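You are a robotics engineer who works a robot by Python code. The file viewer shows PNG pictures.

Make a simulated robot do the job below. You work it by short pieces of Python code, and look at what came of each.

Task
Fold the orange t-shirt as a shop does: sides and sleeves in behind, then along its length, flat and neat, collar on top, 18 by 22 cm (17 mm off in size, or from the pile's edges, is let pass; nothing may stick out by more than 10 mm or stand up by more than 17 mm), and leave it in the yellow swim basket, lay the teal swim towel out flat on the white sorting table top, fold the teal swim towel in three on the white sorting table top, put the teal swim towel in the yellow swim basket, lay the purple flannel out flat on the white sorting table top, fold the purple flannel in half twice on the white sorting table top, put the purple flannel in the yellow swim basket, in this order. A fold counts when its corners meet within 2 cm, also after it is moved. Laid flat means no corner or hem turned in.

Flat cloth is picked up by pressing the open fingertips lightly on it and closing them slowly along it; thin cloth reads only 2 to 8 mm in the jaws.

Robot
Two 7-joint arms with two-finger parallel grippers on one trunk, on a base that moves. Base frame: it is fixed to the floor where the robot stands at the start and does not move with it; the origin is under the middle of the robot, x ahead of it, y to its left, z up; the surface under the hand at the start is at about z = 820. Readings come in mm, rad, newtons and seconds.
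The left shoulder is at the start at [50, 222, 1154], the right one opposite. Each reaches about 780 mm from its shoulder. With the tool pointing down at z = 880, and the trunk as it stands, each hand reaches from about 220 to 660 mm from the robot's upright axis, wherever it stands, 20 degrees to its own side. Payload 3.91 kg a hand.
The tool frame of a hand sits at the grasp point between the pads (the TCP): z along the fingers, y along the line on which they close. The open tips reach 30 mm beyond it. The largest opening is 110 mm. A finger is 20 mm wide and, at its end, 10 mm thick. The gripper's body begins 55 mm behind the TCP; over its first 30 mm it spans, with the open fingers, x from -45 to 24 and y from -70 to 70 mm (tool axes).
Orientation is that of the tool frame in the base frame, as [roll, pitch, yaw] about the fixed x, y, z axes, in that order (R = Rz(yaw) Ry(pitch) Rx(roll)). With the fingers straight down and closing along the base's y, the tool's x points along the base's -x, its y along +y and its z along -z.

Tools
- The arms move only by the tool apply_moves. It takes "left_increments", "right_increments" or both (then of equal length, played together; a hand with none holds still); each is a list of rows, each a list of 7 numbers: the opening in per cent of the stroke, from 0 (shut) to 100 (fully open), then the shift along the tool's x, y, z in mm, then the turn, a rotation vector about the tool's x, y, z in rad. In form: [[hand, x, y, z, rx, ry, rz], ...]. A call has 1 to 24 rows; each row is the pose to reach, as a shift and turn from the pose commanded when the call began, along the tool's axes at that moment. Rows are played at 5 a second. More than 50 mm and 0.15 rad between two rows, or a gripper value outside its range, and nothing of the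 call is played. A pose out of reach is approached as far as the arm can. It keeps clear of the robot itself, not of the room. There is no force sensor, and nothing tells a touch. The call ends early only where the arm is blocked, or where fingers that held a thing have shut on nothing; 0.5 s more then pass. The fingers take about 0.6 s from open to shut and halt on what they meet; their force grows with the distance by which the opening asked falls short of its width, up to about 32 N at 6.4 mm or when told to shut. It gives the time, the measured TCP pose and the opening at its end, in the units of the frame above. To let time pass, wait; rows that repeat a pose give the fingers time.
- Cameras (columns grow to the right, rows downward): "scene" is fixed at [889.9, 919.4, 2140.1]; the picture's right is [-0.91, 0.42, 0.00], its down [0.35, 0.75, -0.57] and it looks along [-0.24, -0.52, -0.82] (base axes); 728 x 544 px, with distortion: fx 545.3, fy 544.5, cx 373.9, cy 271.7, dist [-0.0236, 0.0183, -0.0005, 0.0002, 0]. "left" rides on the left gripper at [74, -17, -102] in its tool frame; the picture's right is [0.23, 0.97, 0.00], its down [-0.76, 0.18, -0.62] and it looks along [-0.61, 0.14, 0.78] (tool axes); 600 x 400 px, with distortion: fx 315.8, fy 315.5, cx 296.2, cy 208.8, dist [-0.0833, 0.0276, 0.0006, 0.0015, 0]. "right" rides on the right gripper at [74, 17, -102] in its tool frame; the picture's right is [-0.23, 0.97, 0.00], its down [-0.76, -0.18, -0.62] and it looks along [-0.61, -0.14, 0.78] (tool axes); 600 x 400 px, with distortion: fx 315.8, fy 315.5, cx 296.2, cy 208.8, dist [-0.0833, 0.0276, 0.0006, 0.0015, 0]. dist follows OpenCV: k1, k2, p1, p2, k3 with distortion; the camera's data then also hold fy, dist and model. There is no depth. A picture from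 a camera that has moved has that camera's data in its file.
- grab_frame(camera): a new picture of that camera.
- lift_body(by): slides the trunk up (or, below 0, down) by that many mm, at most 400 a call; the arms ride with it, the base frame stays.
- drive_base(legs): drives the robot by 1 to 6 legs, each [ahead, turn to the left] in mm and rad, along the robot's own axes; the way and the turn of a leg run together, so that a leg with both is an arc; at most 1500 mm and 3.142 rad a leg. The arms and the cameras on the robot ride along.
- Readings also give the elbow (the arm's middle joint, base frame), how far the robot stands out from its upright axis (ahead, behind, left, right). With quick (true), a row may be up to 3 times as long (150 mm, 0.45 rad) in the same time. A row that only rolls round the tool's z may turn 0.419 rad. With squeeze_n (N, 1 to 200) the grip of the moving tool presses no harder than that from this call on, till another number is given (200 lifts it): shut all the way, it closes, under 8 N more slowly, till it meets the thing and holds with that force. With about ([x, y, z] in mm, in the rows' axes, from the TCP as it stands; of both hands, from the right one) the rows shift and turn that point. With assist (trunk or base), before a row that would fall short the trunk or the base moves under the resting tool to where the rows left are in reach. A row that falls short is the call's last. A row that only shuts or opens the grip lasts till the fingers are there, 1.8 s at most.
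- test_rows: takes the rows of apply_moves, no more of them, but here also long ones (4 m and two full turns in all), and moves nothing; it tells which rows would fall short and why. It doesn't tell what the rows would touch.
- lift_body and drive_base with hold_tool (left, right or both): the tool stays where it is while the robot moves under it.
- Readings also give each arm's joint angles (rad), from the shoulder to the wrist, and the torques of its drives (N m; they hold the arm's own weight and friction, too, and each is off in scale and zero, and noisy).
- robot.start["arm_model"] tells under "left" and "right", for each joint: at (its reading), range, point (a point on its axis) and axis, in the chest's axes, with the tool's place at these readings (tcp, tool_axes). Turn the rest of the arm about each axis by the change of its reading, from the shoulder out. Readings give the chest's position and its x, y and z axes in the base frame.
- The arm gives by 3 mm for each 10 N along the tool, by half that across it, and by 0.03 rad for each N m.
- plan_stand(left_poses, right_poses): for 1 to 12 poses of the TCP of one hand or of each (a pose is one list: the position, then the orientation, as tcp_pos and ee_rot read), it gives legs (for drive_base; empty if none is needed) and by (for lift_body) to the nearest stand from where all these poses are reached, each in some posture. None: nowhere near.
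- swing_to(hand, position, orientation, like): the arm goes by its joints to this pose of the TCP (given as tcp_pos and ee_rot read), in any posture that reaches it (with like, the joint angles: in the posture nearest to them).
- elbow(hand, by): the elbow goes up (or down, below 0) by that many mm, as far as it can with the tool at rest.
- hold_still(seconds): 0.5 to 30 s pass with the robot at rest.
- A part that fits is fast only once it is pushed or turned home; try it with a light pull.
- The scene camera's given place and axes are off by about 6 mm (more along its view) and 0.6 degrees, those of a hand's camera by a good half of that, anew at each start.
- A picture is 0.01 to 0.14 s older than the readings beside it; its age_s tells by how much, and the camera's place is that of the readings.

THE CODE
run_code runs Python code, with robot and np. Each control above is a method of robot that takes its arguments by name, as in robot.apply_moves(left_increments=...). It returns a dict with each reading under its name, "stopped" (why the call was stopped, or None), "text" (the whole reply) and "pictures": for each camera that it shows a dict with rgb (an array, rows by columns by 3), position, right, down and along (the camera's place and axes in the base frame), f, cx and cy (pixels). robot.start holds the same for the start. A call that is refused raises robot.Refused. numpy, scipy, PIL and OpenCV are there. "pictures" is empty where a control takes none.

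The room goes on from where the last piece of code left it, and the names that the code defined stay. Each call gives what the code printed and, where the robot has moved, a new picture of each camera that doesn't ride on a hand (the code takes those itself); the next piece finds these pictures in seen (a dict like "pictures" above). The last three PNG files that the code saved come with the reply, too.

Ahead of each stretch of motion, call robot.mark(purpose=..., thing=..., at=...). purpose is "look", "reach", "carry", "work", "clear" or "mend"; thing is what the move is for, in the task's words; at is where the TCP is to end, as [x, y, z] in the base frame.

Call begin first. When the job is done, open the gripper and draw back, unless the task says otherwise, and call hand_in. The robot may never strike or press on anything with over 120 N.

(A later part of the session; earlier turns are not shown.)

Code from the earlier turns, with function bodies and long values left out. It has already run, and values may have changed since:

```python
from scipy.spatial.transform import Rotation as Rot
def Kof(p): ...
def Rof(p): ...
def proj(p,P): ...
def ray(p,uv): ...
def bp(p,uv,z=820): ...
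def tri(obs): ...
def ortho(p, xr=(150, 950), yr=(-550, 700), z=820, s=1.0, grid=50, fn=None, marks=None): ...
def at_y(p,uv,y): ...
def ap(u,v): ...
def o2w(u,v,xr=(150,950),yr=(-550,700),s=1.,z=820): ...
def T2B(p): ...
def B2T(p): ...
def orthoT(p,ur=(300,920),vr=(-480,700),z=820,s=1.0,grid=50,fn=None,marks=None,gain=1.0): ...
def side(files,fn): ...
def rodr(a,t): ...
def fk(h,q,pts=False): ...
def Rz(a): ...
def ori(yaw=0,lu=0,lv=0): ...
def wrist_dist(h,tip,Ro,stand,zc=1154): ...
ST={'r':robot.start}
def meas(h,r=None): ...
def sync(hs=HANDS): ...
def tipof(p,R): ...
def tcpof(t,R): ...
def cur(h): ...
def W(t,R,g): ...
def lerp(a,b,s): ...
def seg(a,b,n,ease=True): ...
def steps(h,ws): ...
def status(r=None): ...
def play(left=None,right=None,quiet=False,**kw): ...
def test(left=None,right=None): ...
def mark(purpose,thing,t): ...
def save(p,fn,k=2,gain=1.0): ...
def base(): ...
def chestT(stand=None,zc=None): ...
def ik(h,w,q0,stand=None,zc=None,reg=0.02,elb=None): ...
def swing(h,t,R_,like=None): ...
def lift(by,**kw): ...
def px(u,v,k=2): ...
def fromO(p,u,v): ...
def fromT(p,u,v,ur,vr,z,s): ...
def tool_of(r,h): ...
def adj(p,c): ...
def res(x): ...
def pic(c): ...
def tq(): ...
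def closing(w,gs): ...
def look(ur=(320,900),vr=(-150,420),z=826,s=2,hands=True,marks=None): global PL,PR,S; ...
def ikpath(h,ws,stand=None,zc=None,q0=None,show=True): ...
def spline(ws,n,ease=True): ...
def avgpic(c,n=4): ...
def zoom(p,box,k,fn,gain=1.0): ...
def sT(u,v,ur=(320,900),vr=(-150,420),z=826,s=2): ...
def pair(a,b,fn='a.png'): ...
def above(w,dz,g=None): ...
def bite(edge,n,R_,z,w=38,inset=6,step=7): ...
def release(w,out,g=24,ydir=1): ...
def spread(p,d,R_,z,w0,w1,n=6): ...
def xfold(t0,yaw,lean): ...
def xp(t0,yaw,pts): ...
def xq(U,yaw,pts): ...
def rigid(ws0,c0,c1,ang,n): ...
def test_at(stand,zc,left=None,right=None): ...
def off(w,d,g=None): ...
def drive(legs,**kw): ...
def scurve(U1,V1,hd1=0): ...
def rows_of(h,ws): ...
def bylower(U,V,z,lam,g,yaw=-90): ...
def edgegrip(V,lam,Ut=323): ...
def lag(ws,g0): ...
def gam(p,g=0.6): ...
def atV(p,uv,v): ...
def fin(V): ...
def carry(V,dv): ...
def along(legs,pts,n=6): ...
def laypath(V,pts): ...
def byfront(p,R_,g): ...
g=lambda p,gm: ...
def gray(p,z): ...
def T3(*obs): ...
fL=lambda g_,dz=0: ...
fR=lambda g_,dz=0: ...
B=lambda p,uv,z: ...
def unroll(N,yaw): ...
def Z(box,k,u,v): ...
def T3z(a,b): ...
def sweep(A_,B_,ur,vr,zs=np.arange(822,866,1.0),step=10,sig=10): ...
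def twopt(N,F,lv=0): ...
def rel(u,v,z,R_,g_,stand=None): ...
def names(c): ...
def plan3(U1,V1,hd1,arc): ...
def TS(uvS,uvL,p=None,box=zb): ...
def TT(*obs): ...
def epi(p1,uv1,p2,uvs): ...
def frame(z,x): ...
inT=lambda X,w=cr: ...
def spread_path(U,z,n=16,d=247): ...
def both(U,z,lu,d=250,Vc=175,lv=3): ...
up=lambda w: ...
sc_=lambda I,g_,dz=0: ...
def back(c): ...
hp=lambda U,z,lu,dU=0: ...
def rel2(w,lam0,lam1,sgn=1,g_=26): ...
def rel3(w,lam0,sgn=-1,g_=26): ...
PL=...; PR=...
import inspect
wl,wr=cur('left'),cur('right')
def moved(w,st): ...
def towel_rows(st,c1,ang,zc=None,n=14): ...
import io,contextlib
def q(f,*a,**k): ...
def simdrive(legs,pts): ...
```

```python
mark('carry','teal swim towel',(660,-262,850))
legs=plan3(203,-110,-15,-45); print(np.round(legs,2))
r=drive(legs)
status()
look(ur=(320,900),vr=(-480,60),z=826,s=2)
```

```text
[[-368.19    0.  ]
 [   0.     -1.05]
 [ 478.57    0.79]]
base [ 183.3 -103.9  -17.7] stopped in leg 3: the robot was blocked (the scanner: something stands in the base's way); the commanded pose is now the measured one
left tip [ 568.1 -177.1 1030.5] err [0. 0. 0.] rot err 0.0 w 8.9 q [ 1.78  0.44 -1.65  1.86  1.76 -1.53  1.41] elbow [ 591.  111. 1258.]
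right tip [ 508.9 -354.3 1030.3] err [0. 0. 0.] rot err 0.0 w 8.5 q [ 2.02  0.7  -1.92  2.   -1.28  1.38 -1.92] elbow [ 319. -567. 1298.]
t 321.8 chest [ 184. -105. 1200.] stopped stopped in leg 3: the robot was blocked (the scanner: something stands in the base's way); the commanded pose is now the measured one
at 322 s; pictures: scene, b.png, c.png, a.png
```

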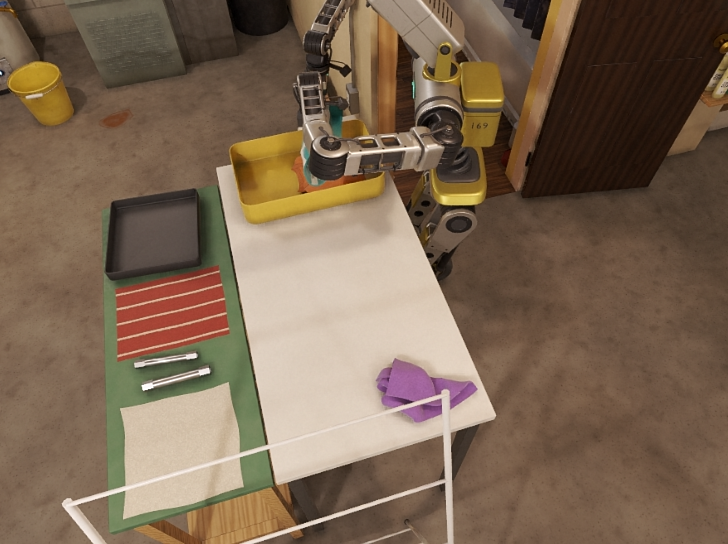

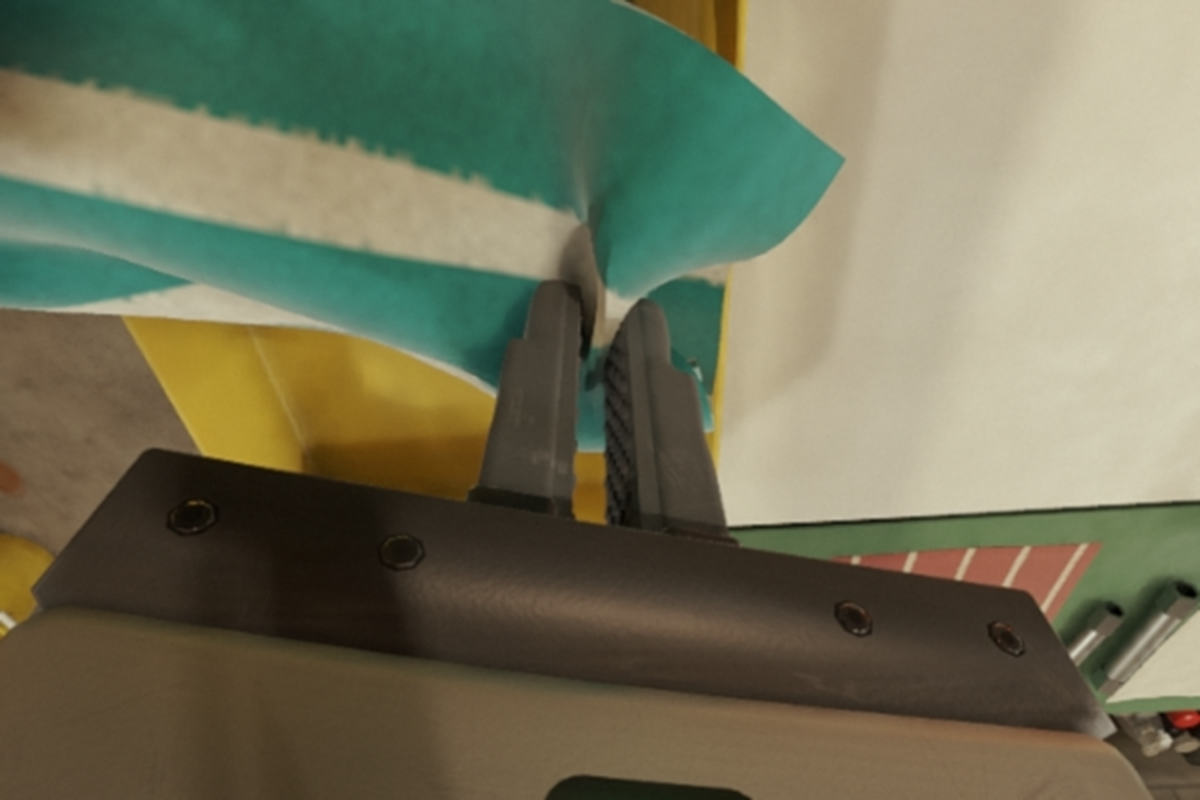

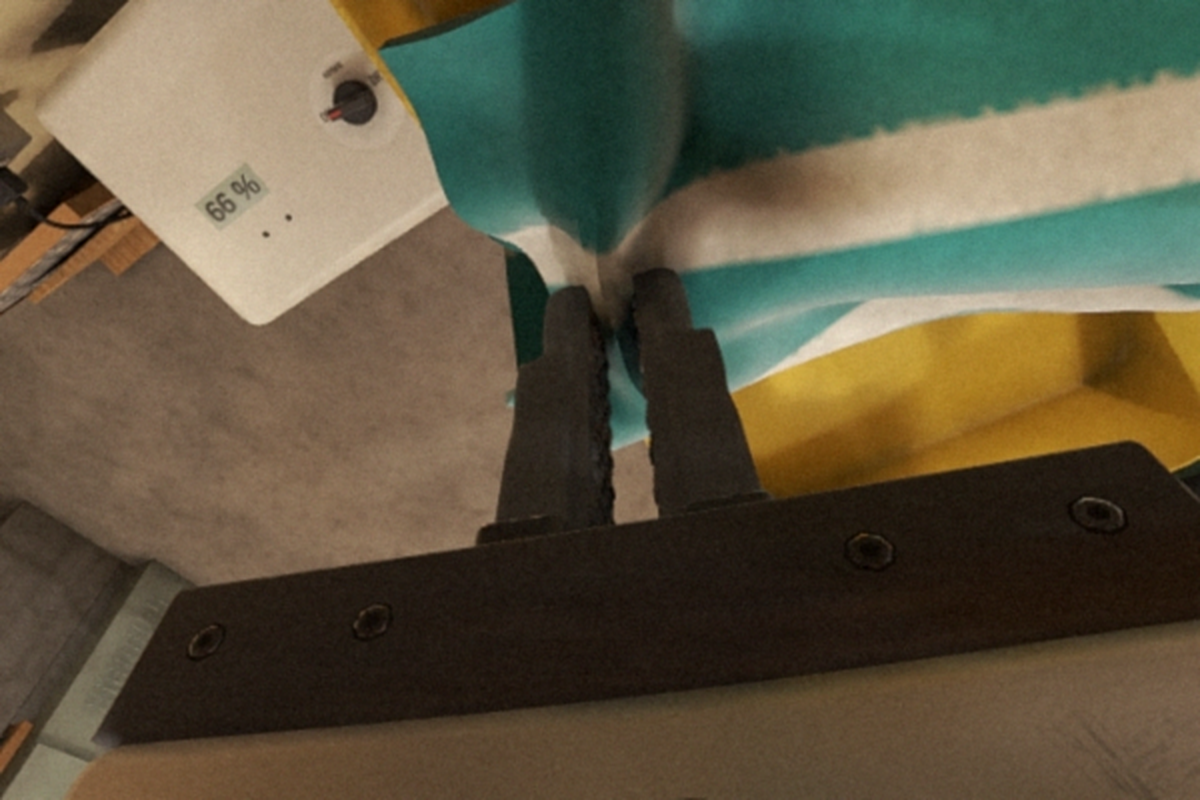

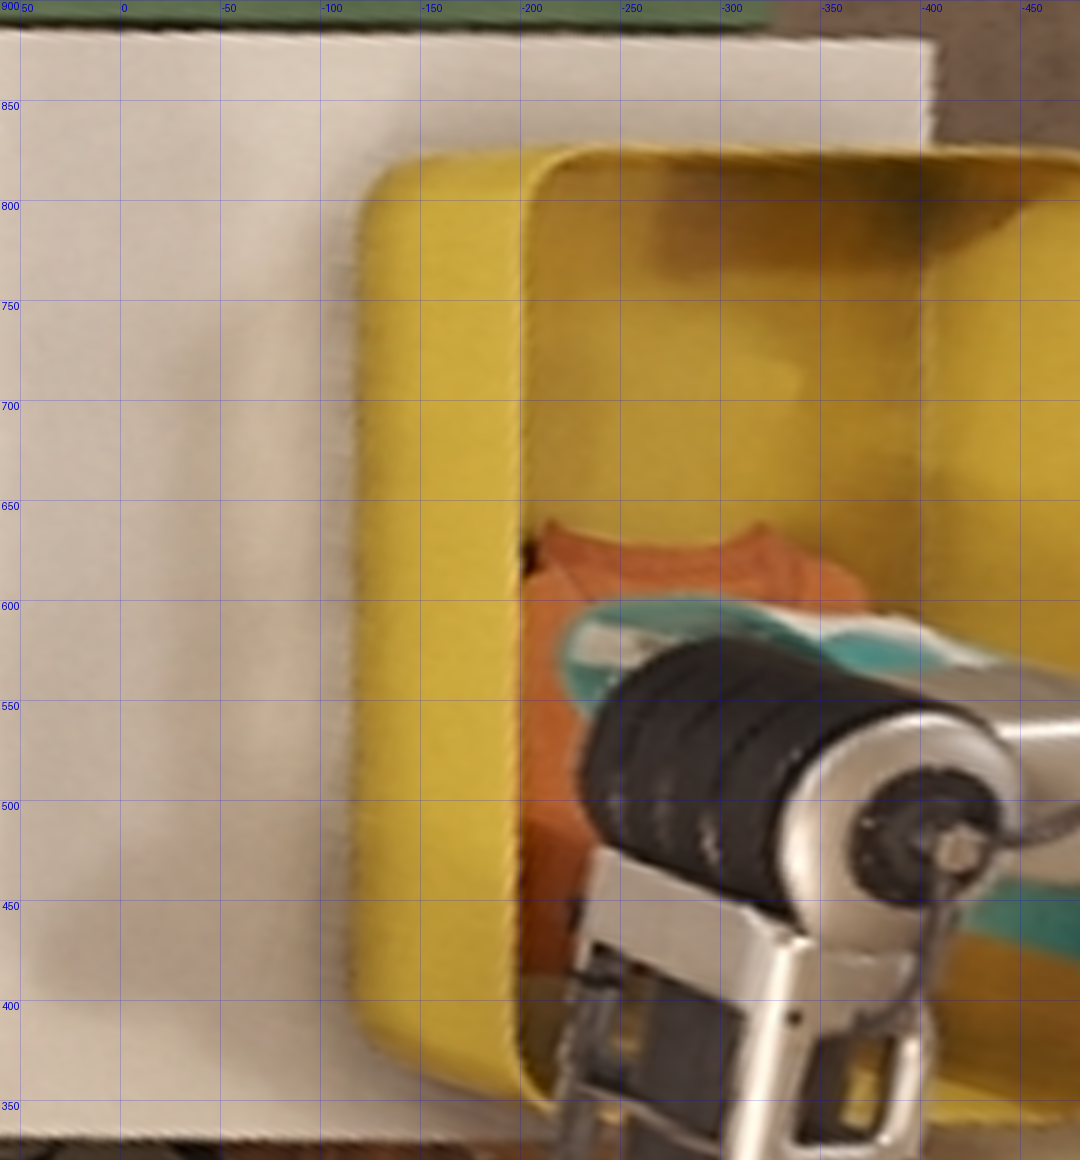

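```python
print(ST['r']['text'])
wl,wr=cur('left'),cur('right')
def place_rows(c1,ang,zl,zr,lul=0,lvl=0,lur=0,lvr=0,n=12,m=8,zt=1012):
    c0=(wl[0]+wr[0])/2; d=wl[0]-wr[0]; a0=np.degrees(np.arctan2(d[1],d[0]))-90
    L,Rr=rigid([wl,wr],c0,[c1[0],c1[1],zt],ang-a0,n)
    def leaned(ws,lu,lv):
        return [W(w[0],Rot.from_rotvec(np.radians([-lv,lu,0])*(i+1)/len(ws)).as_matrix()@w[1],w[2]) for i,w in enumerate(ws)]
    L=leaned(L,lul,lvl); Rr=leaned(Rr,lur,lvr)
    L+=seg(L[-1],above(L[-1],zl-L[-1][0][2]),m); Rr+=seg(Rr[-1],above(Rr[-1],zr-Rr[-1][0][2]),m)
    return L,Rr
for cu in (655,640):
  for lu,lv in [(0,0),(0,8),(0,14),(-5,10)]:
    L,Rr=place_rows((cu,-262),-90,832,855,lu,lv)
    Lx=L+[off(L[-1],[15,0,0]),off(L[-1],[35,0,0])]; Rx=Rr+[off(Rr[-1],[-15,0,0]),off(Rr[-1],[-35,0,0])]
    r=q(test,Lx,Rx); print(cu,lu,lv,L[-1][0].round(),Rr[-1][0].round(),r['text'][:230].replace('\n',' | '))
```

```text
time_s: 321.8
left_tcp_pos: [539.7, -250.6, 1060.5]
left_ee_rot: [-3.14, 0.002, 2.697]
left_gripper_width: 8.9
left_joint angles: [1.784, 0.436, -1.646, 1.857, 1.761, -1.531, 1.408]
left_joint torques: [12.11, 0.53, 5.64, -1.24, 0.05, -0.01, 0.18]
left_elbow: [601.0, 32.0, 1258.0]
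right_tcp_pos: [457.5, -418.5, 1060.3]
right_ee_rot: [3.14, 0.003, 2.695]
right_gripper_width: 8.5
right_joint angles: [2.019, 0.696, -1.925, 2.005, -1.283, 1.381, -1.918]
right_joint torques: [15.6, -1.3, 6.86, -2.03, -0.15, 0.2, -0.18]
right_elbow: [241.0, -604.0, 1298.0]
trunk travel left (down, up): [-442.0, 40.0]
robot x, y, heading: [168.0, -127.2, -0.442]
stands out: [430.0, 290.0, 380.0, 460.0]
chest position: [168.4, -128.2, 1200.3]
chest axes: [[0.9035, -0.4285, 0.0], [0.4285, 0.9035, 0.0], [0.0, 0.0, 1.0]]
stopped in leg 3: the robot was blocked (the scanner: something stands in the base's way); the commanded pose is now the measured one
655 0 0 [ 748. -262.  832.] [ 562. -262.  855.] left hand would fall short: row 20, 21, 22 (row 20: the arm is stretched; short by 8.0 mm and 0.0 rad; no clear posture reaches the last pose from here; it does with the base 100.0 mm ahead and 0.0 to the left; it does with the to
655 0 8 [ 748. -262.  832.] [ 562. -262.  855.] left hand would fall short: row 22 (row 22: the arm is stretched; short by 18.0 mm and 0.0 rad; the last pose is in reach with the trunk moved by -100.0 mm; with assist the robot looks for a place from which the rows are in reach)
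655 0 14 [ 748. -262.  832.] [ 562. -262.  855.] left hand would fall short: row 22 (row 22: the arm is stretched; short by 4.0 mm and 0.0 rad; the last pose is in reach with the trunk moved by -50.0 mm; with assist the robot looks for a place from which the rows are in reach)
655 -5 10 [ 748. -262.  832.] [ 562. -262.  855.] every row is in reach
640 0 0 [ 733. -262.  832.] [ 547. -262.  855.] left hand would fall short: row 21, 22 (row 21: the arm is stretched; short by 4.0 mm and 0.0 rad; the last pose is in reach with the trunk moved by -150.0 mm; with assist the robot looks for a place from which the rows are in rea
640 0 8 [ 733. -262.  832.] [ 547. -262.  855.] every row is in reach
640 0 14 [ 733. -262.  832.] [ 547. -262.  855.] every row is in reach
640 -5 10 [ 733. -262.  832.] [ 547. -262.  855.] every row is in reach
at 322 s; pictures: scene
```

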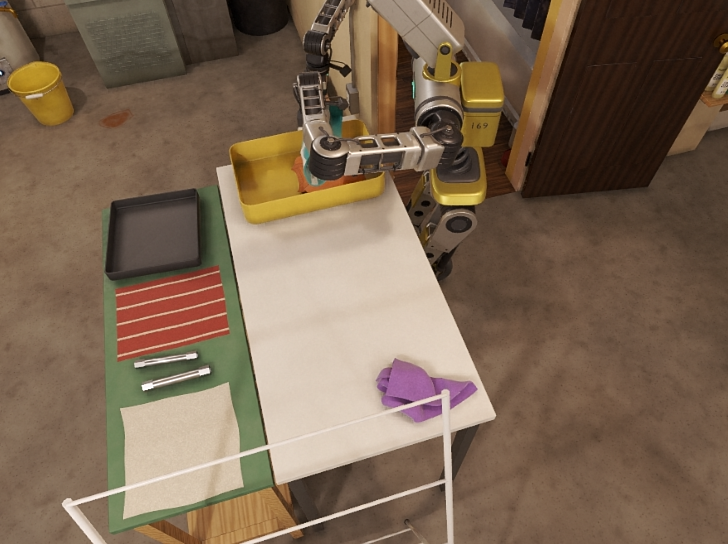

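```python
L,Rr=place_rows((628,-263),-90,838,862,0,6,0,0,n=12,m=8,zt=1008)
_=ikpath('right',Rr[1::2]); _=ikpath('left',L[1::2])
print(steps('left',L),steps('right',Rr))
Lx=L+[off(L[-1],[15,0,-5]),off(L[-1],[30,0,-5])]; Rx=Rr+[off(Rr[-1],[-15,0,-10]),off(Rr[-1],[-30,0,-10])]
r=test(Lx,Rx)
```

```text
right [ 507. -348. 1027.] [ 2.03  0.68 -1.94  2.02 -1.28  1.36 -1.74] 0.0 [ 321. -564. 1301.]
   right [ 505. -337. 1024.] [ 2.04  0.64 -1.95  2.03 -1.28  1.33 -1.49] 0.0 [ 329. -557. 1305.]
   right [ 507. -319. 1019.] [ 2.04  0.58 -1.97  2.02 -1.27  1.3  -1.2 ] 0.0 [ 341. -544. 1311.]
   right [ 514. -298. 1015.] [ 2.04  0.5  -1.98  1.99 -1.25  1.26 -0.91] 0.0 [ 358. -526. 1316.]
   right [ 524. -278. 1011.] [ 2.04  0.41 -1.99  1.93 -1.23  1.23 -0.68] 0.0 [ 373. -507. 1320.]
   right [ 535. -263. 1008.] [ 2.04  0.35 -2.    1.88 -1.21  1.22 -0.52] 0.0 [ 385. -491. 1321.]
   right [ 535. -263.  979.] [ 1.99  0.33 -2.04  1.88 -1.27  1.16 -0.49] 0.0 [ 393. -489. 1308.]
   right [ 535. -263.  935.] [ 1.91  0.3  -2.1   1.87 -1.36  1.08 -0.46] 0.0 [ 405. -484. 1286.]
   right [ 535. -263.  891.] [ 1.82  0.27 -2.16  1.84 -1.45  1.01 -0.43] 0.0 [ 416. -478. 1262.]
   right [ 535. -263.  862.] [ 1.76  0.24 -2.2   1.8  -1.51  0.97 -0.41] 0.0 [ 422. -473. 1244.]
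   left [ 593. -183. 1028.] [ 1.76  0.44 -1.64  1.77  1.74 -1.53  1.17] 0.0 [ 593.  110. 1252.]
   left [ 625. -193. 1024.] [ 1.73  0.41 -1.64  1.64  1.72 -1.52  0.85] 0.0 [ 594.  102. 1244.]
   left [ 659. -210. 1019.] [ 1.7   0.35 -1.63  1.46  1.7  -1.52  0.48] 0.0 [ 595.   84. 1237.]
   left [ 688. -230. 1015.] [ 1.68  0.27 -1.62  1.27  1.69 -1.51  0.12] 0.0 [ 594.   59. 1230.]
   left [ 709. -249. 1011.] [ 1.65  0.18 -1.61  1.09  1.69 -1.5  -0.18] 0.0 [ 591.   34. 1224.]
   left [ 721. -263. 1008.] [ 1.64  0.12 -1.6   0.96  1.69 -1.49 -0.41] 0.0 [ 587.   16. 1220.]
   left [ 721. -263.  974.] [ 1.59  0.12 -1.63  0.97  1.66 -1.44 -0.41] 0.0 [ 588.   16. 1203.]
   left [ 721. -263.  923.] [ 1.5   0.11 -1.66  0.94  1.62 -1.35 -0.42] 0.0 [ 586.   13. 1177.]
   left [ 721. -263.  872.] [ 1.41  0.08 -1.7   0.87  1.59 -1.27 -0.46] 0.0 [ 580.    5. 1150.]
   left [ 721. -263.  838.] [ 1.35  0.04 -1.71  0.79  1.57 -1.22 -0.49] 0.0 [ 574.   -4. 1132.]
(np.float64(26.90485702993226), 0.12733302303335006) (np.float64(23.07713412690987), 0.127034038116657)
every row is in reach
at 322 s; pictures: scene
```

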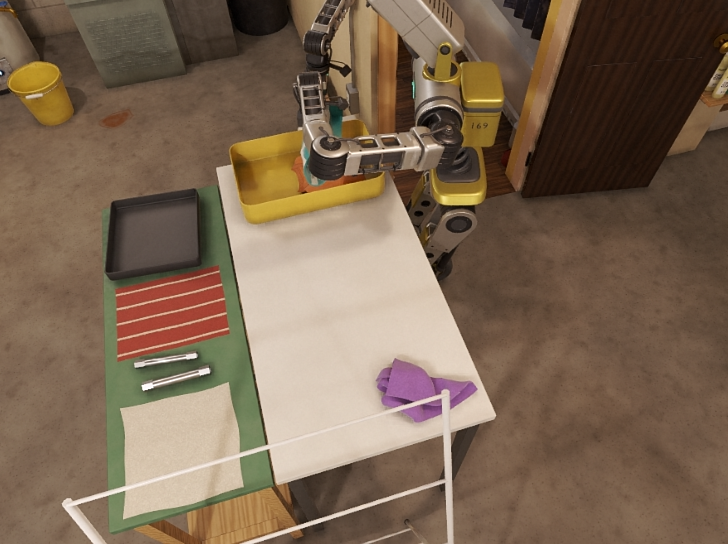

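```python
mark('carry','teal swim towel',(628,-263,850))
r=play(L[:15],Rr[:15])
look(ur=(320,900),vr=(-560,-20),z=850,s=2)
```

```text
left tip [ 720.7 -262.7  949.1] err [-0.7  0.3 -0.9] rot err 0.003 w 8.5 q [ 1.53  0.12 -1.61  0.96  1.61 -1.41 -0.41] elbow [ 587.   16. 1187.]
right tip [ 534.6 -262.9  957.7] err [ 0.   0.1 -0.3] rot err 0.004 w 8.1 q [ 1.94  0.33 -2.05  1.88 -1.32  1.14 -0.48] elbow [ 398. -490. 1294.]
t 325.3 chest [ 184. -105. 1201.] stopped None
at 326 s; pictures: scene, b.png, c.png, a.png
```

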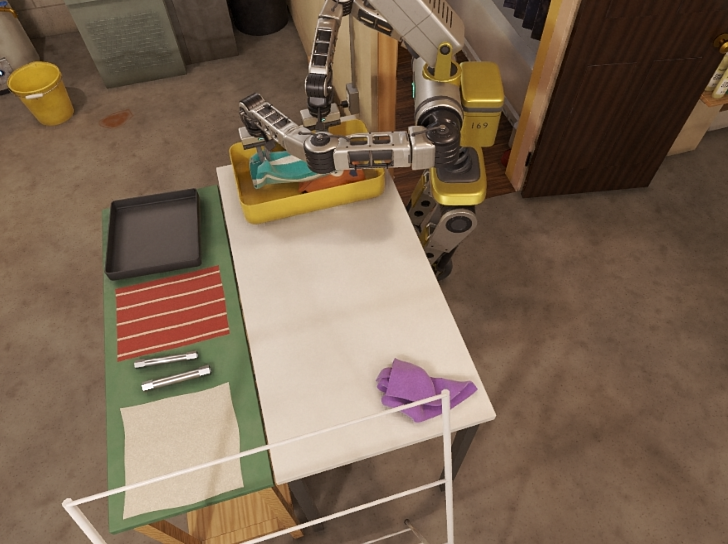

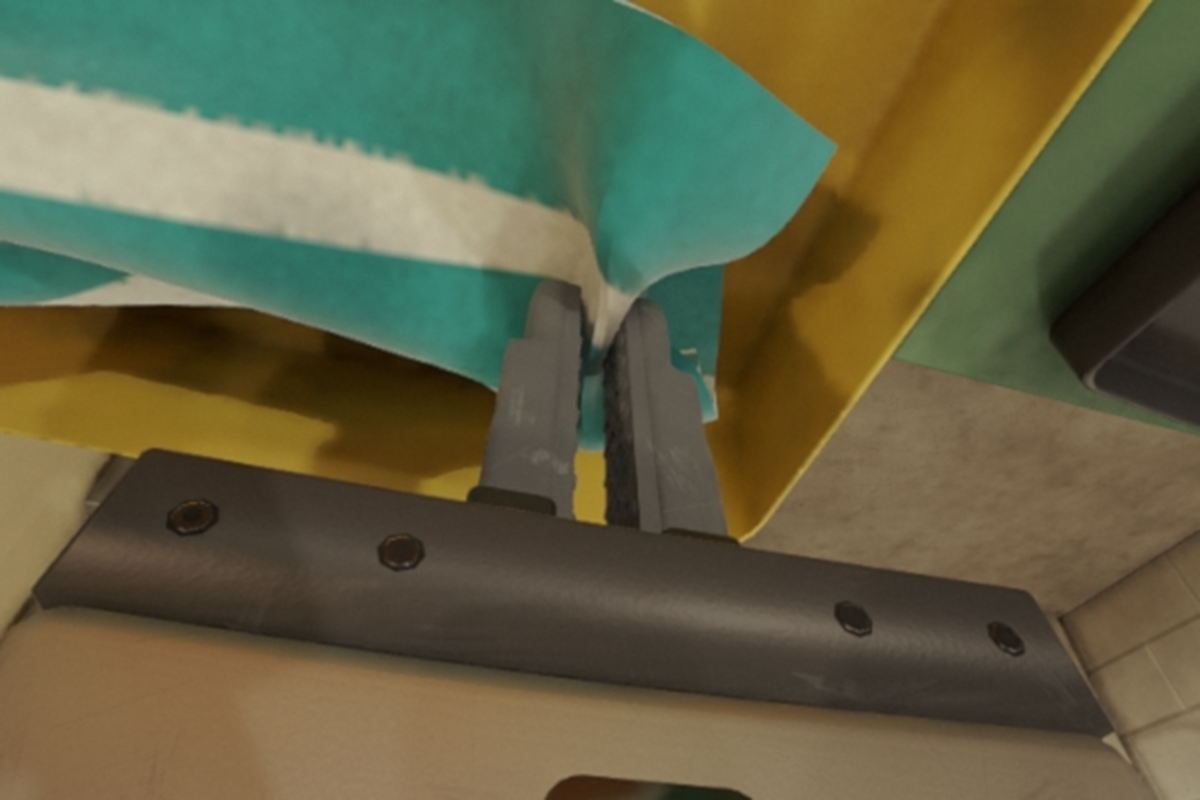

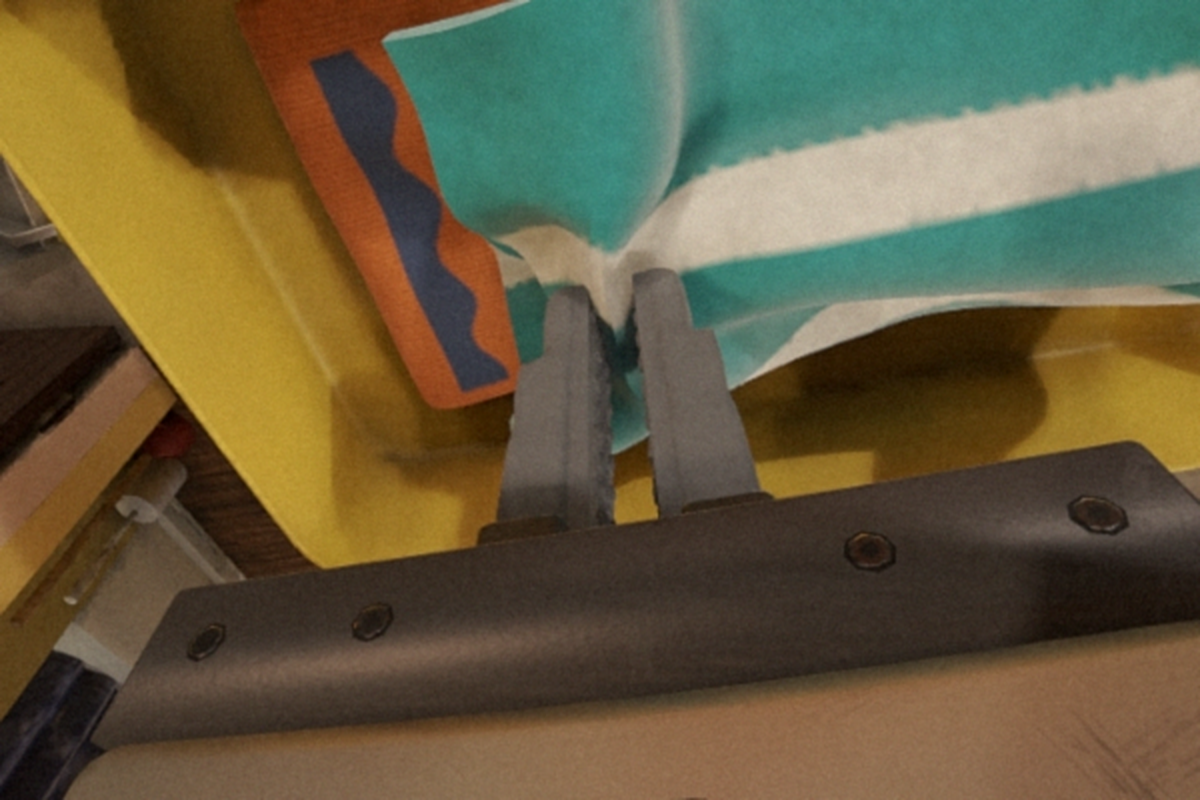

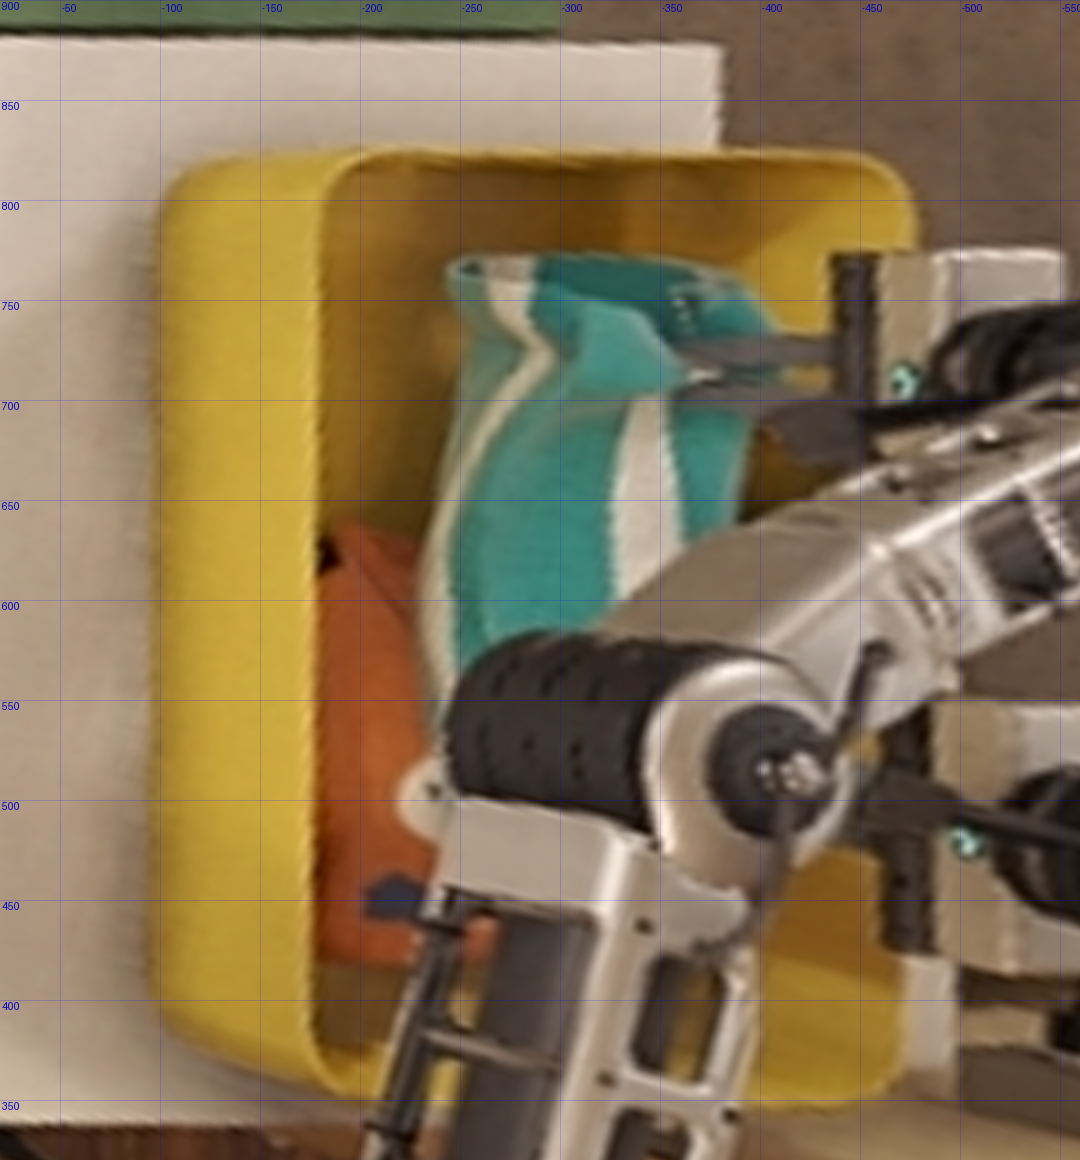

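```python
L2=seg(cur('left'),W([722,-263,838],L[-1][1],0),8); R2=seg(cur('right'),W([534,-263,858],Rr[-1][1],0),8)
r=play(L2,R2)
look(ur=(320,900),vr=(-560,-20),z=845,s=2)
```

```text
left tip [ 721.8 -263.2  839.6] err [-0.2 -0.2  1.6] rot err 0.002 w 8.5 q [ 1.34  0.04 -1.68  0.79  1.54 -1.23 -0.5 ] elbow [ 573.   -3. 1130.]
right tip [ 534.  -262.6  859.3] err [-0.   0.4  1.3] rot err 0.005 w 8.1 q [ 1.75  0.25 -2.2   1.8  -1.52  0.97 -0.41] elbow [ 422. -474. 1241.]
t 327.7 chest [ 183. -105. 1201.] stopped None
at 328 s; pictures: scene, b.png, c.png, a.png
```

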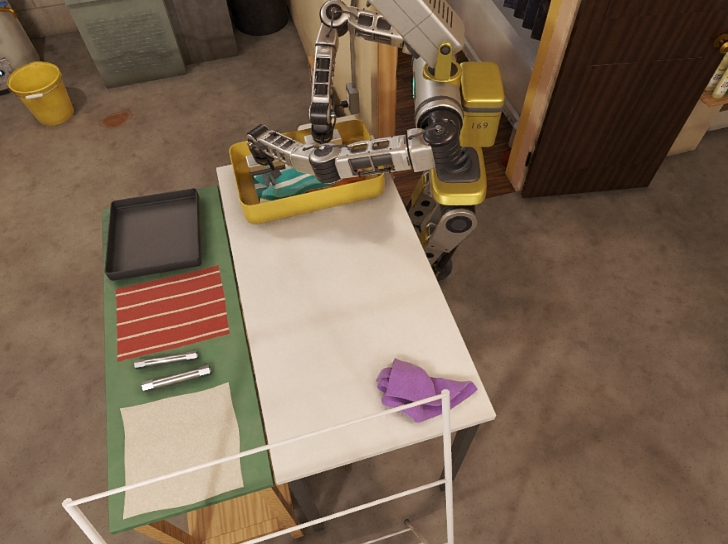

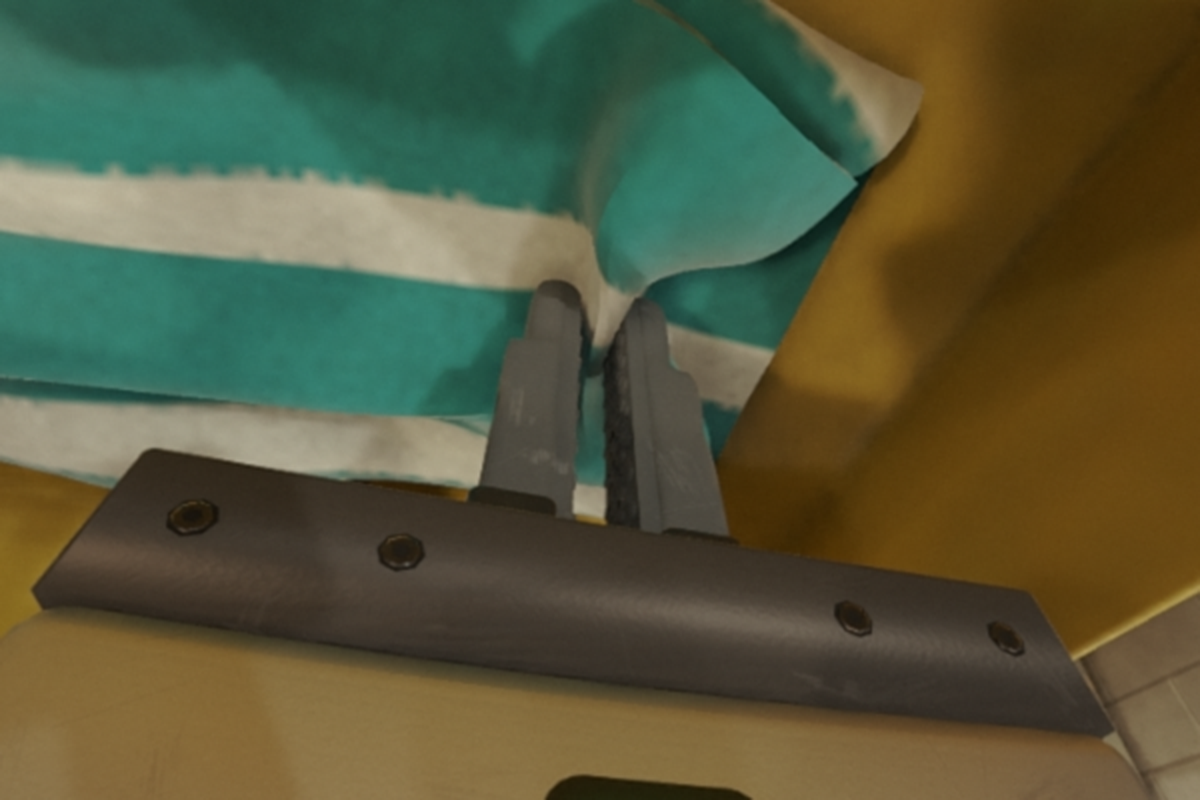

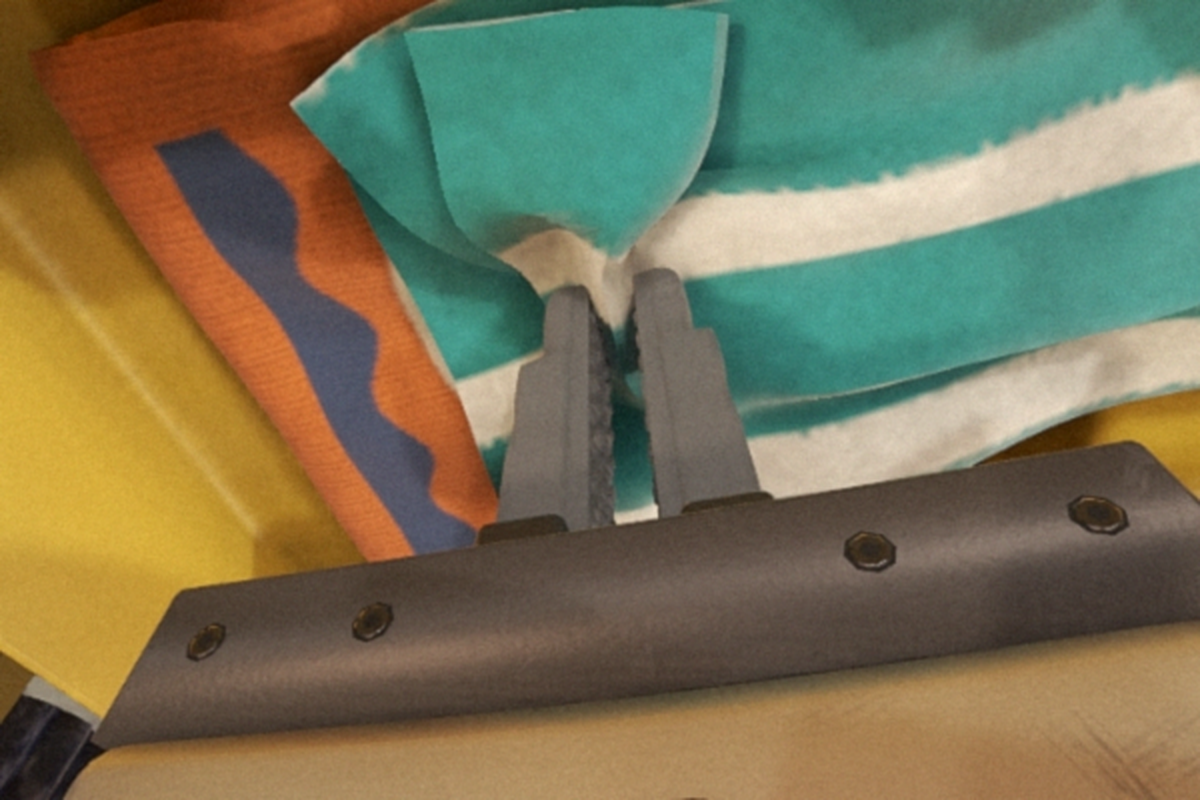

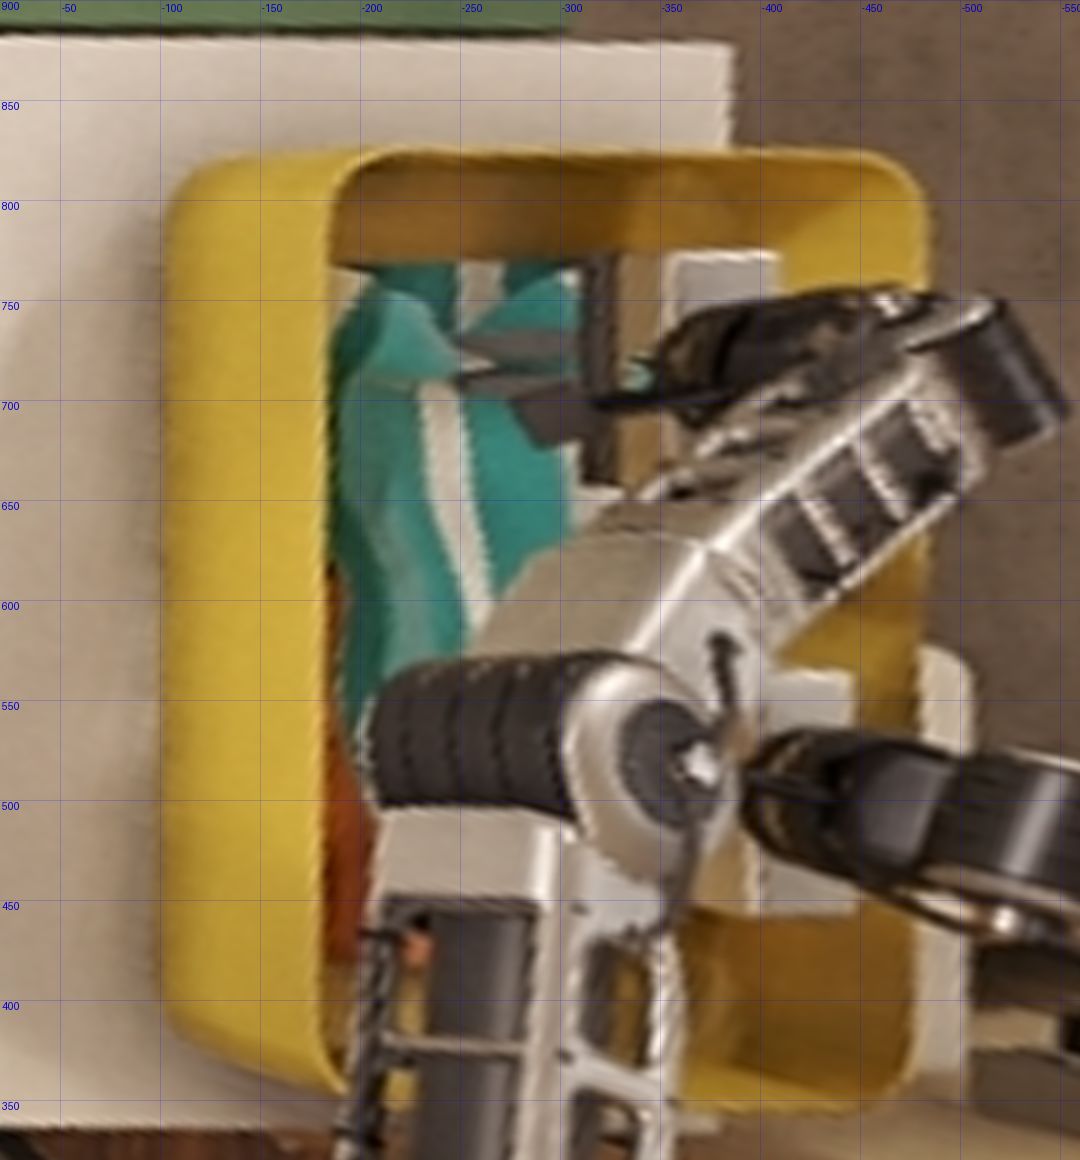

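```python
orthoT(PL,ur=(560,830),vr=(-410,-140),z=836,s=3,fn='a.png')
orthoT(PR,ur=(400,670),vr=(-410,-140),z=852,s=3,fn='b.png')
```

```text
at 328 s; pictures: a.png, b.png
```

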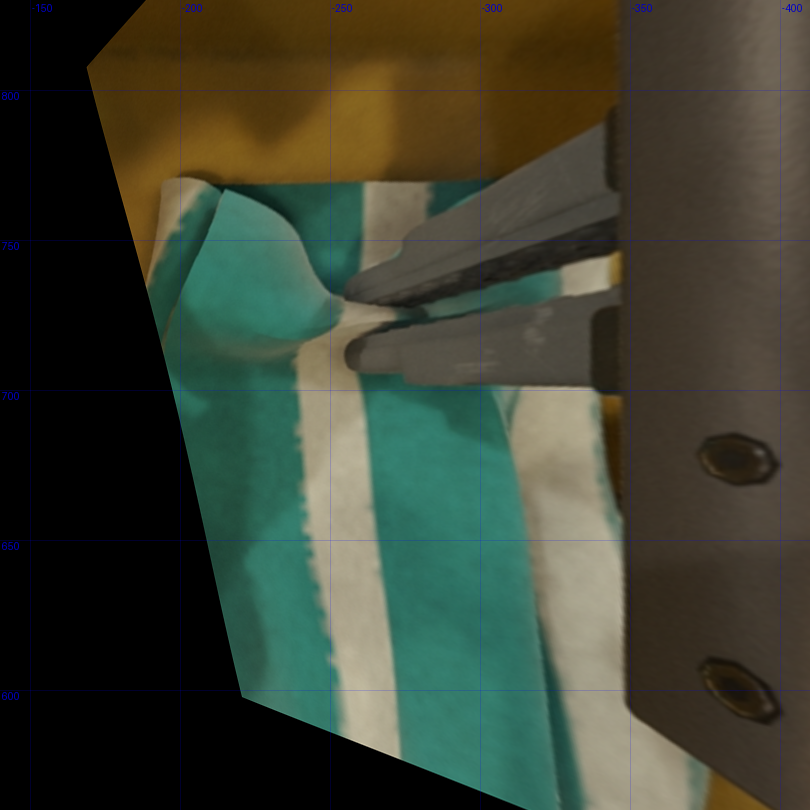

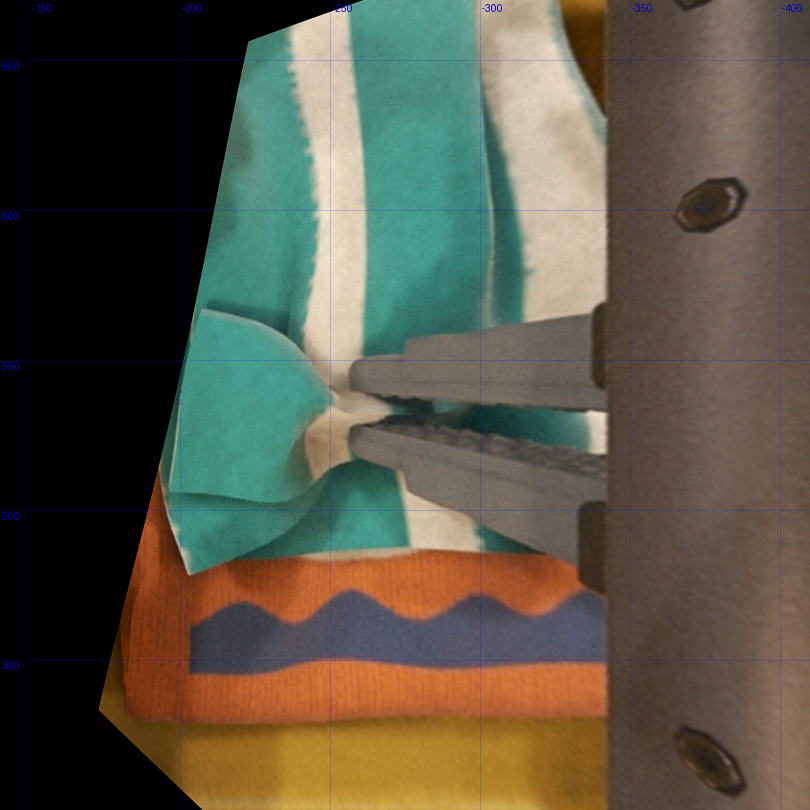

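```python
mark('clear','teal swim towel',(745,-263,834))
Rl=cur('left')[1]; Rr_=cur('right')[1]
la,rl=spread((717.7,-263),(1,0),Rl,833,8.5,56,7)
ra,rr=spread((538.1,-263),(-1,0),Rr_,849,8.2,56,7)
r=play([W(la[0]+[0,0,2],Rl,0),W(la[0],Rl,0)],[W(ra[0]+[0,0,4],Rr_,0),W(ra[0],Rr_,0)])
```

```text
left tip [ 721.9 -263.6  837. ] err [-0.  -0.7  4. ] rot err 0.002 w 8.5 q [ 1.33  0.04 -1.68  0.77  1.54 -1.23 -0.51] elbow [ 572.   -5. 1128.]
right tip [ 534.  -263.5  850.3] err [ 0.  -0.5  1.3] rot err 0.004 w 8.1 q [ 1.73  0.24 -2.21  1.78 -1.54  0.96 -0.41] elbow [ 423. -473. 1235.]
t 328.8 chest [ 183. -105. 1201.] stopped None
at 329 s; pictures: scene
```

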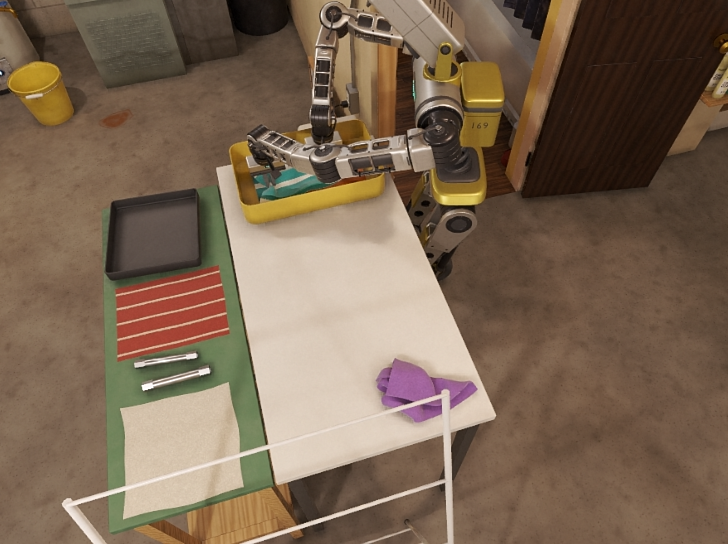

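```python
r=play(None,[W(ra[0]+[0,0,-4],Rr_,0)])
```

```text
left tip [ 721.9 -263.6  837.1] err [-0.  -0.7  4.1] rot err 0.002 w 8.5 q [ 1.33  0.04 -1.68  0.77  1.54 -1.23 -0.51] elbow [ 572.   -5. 1128.]
right tip [ 533.7 -263.4  846.8] err [-0.3 -0.4  1.8] rot err 0.004 w 8.1 q [ 1.72  0.24 -2.21  1.78 -1.54  0.95 -0.4 ] elbow [ 424. -473. 1233.]
t 329.6 chest [ 183. -105. 1201.] stopped None
at 330 s; pictures: scene
```

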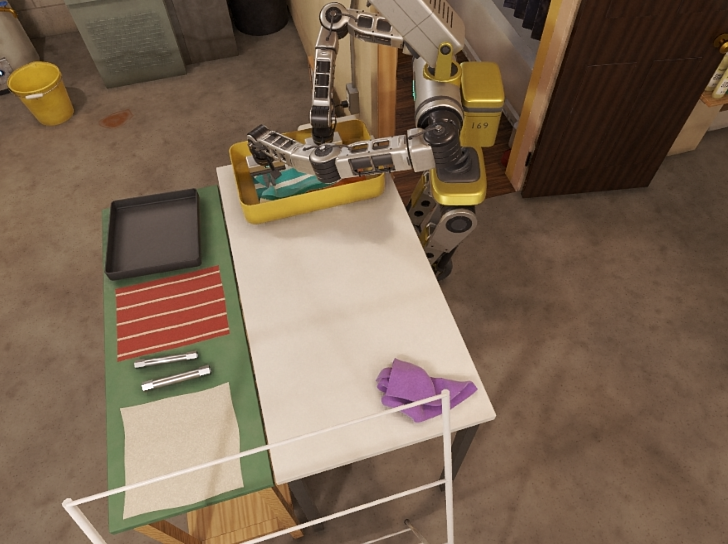

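```python
la,rl=spread((717.7,-263),(1,0),Rl,834,8.5,56,8)
ra,rr=spread((538.1,-263),(-1,0),Rr_,843.5,8.2,56,8)
r=play(rl,rr)
look(ur=(320,900),vr=(-560,-20),z=845,s=2)
```

```text
left tip [ 744.3 -262.9  835.2] err [-1.4 -0.2  1.3] rot err 0.008 w 55.9 q [ 1.32 -0.05 -1.64  0.53  1.57 -1.25 -0.67] elbow [ 561.  -30. 1125.]
right tip [ 510.7 -262.8  845.3] err [0.6 0.4 1.8] rot err 0.006 w 55.9 q [ 1.74  0.26 -2.23  1.88 -1.6   0.94 -0.31] elbow [ 421. -479. 1236.]
t 331.7 chest [ 183. -105. 1200.] stopped None
at 332 s; pictures: scene, b.png, c.png, a.png
```

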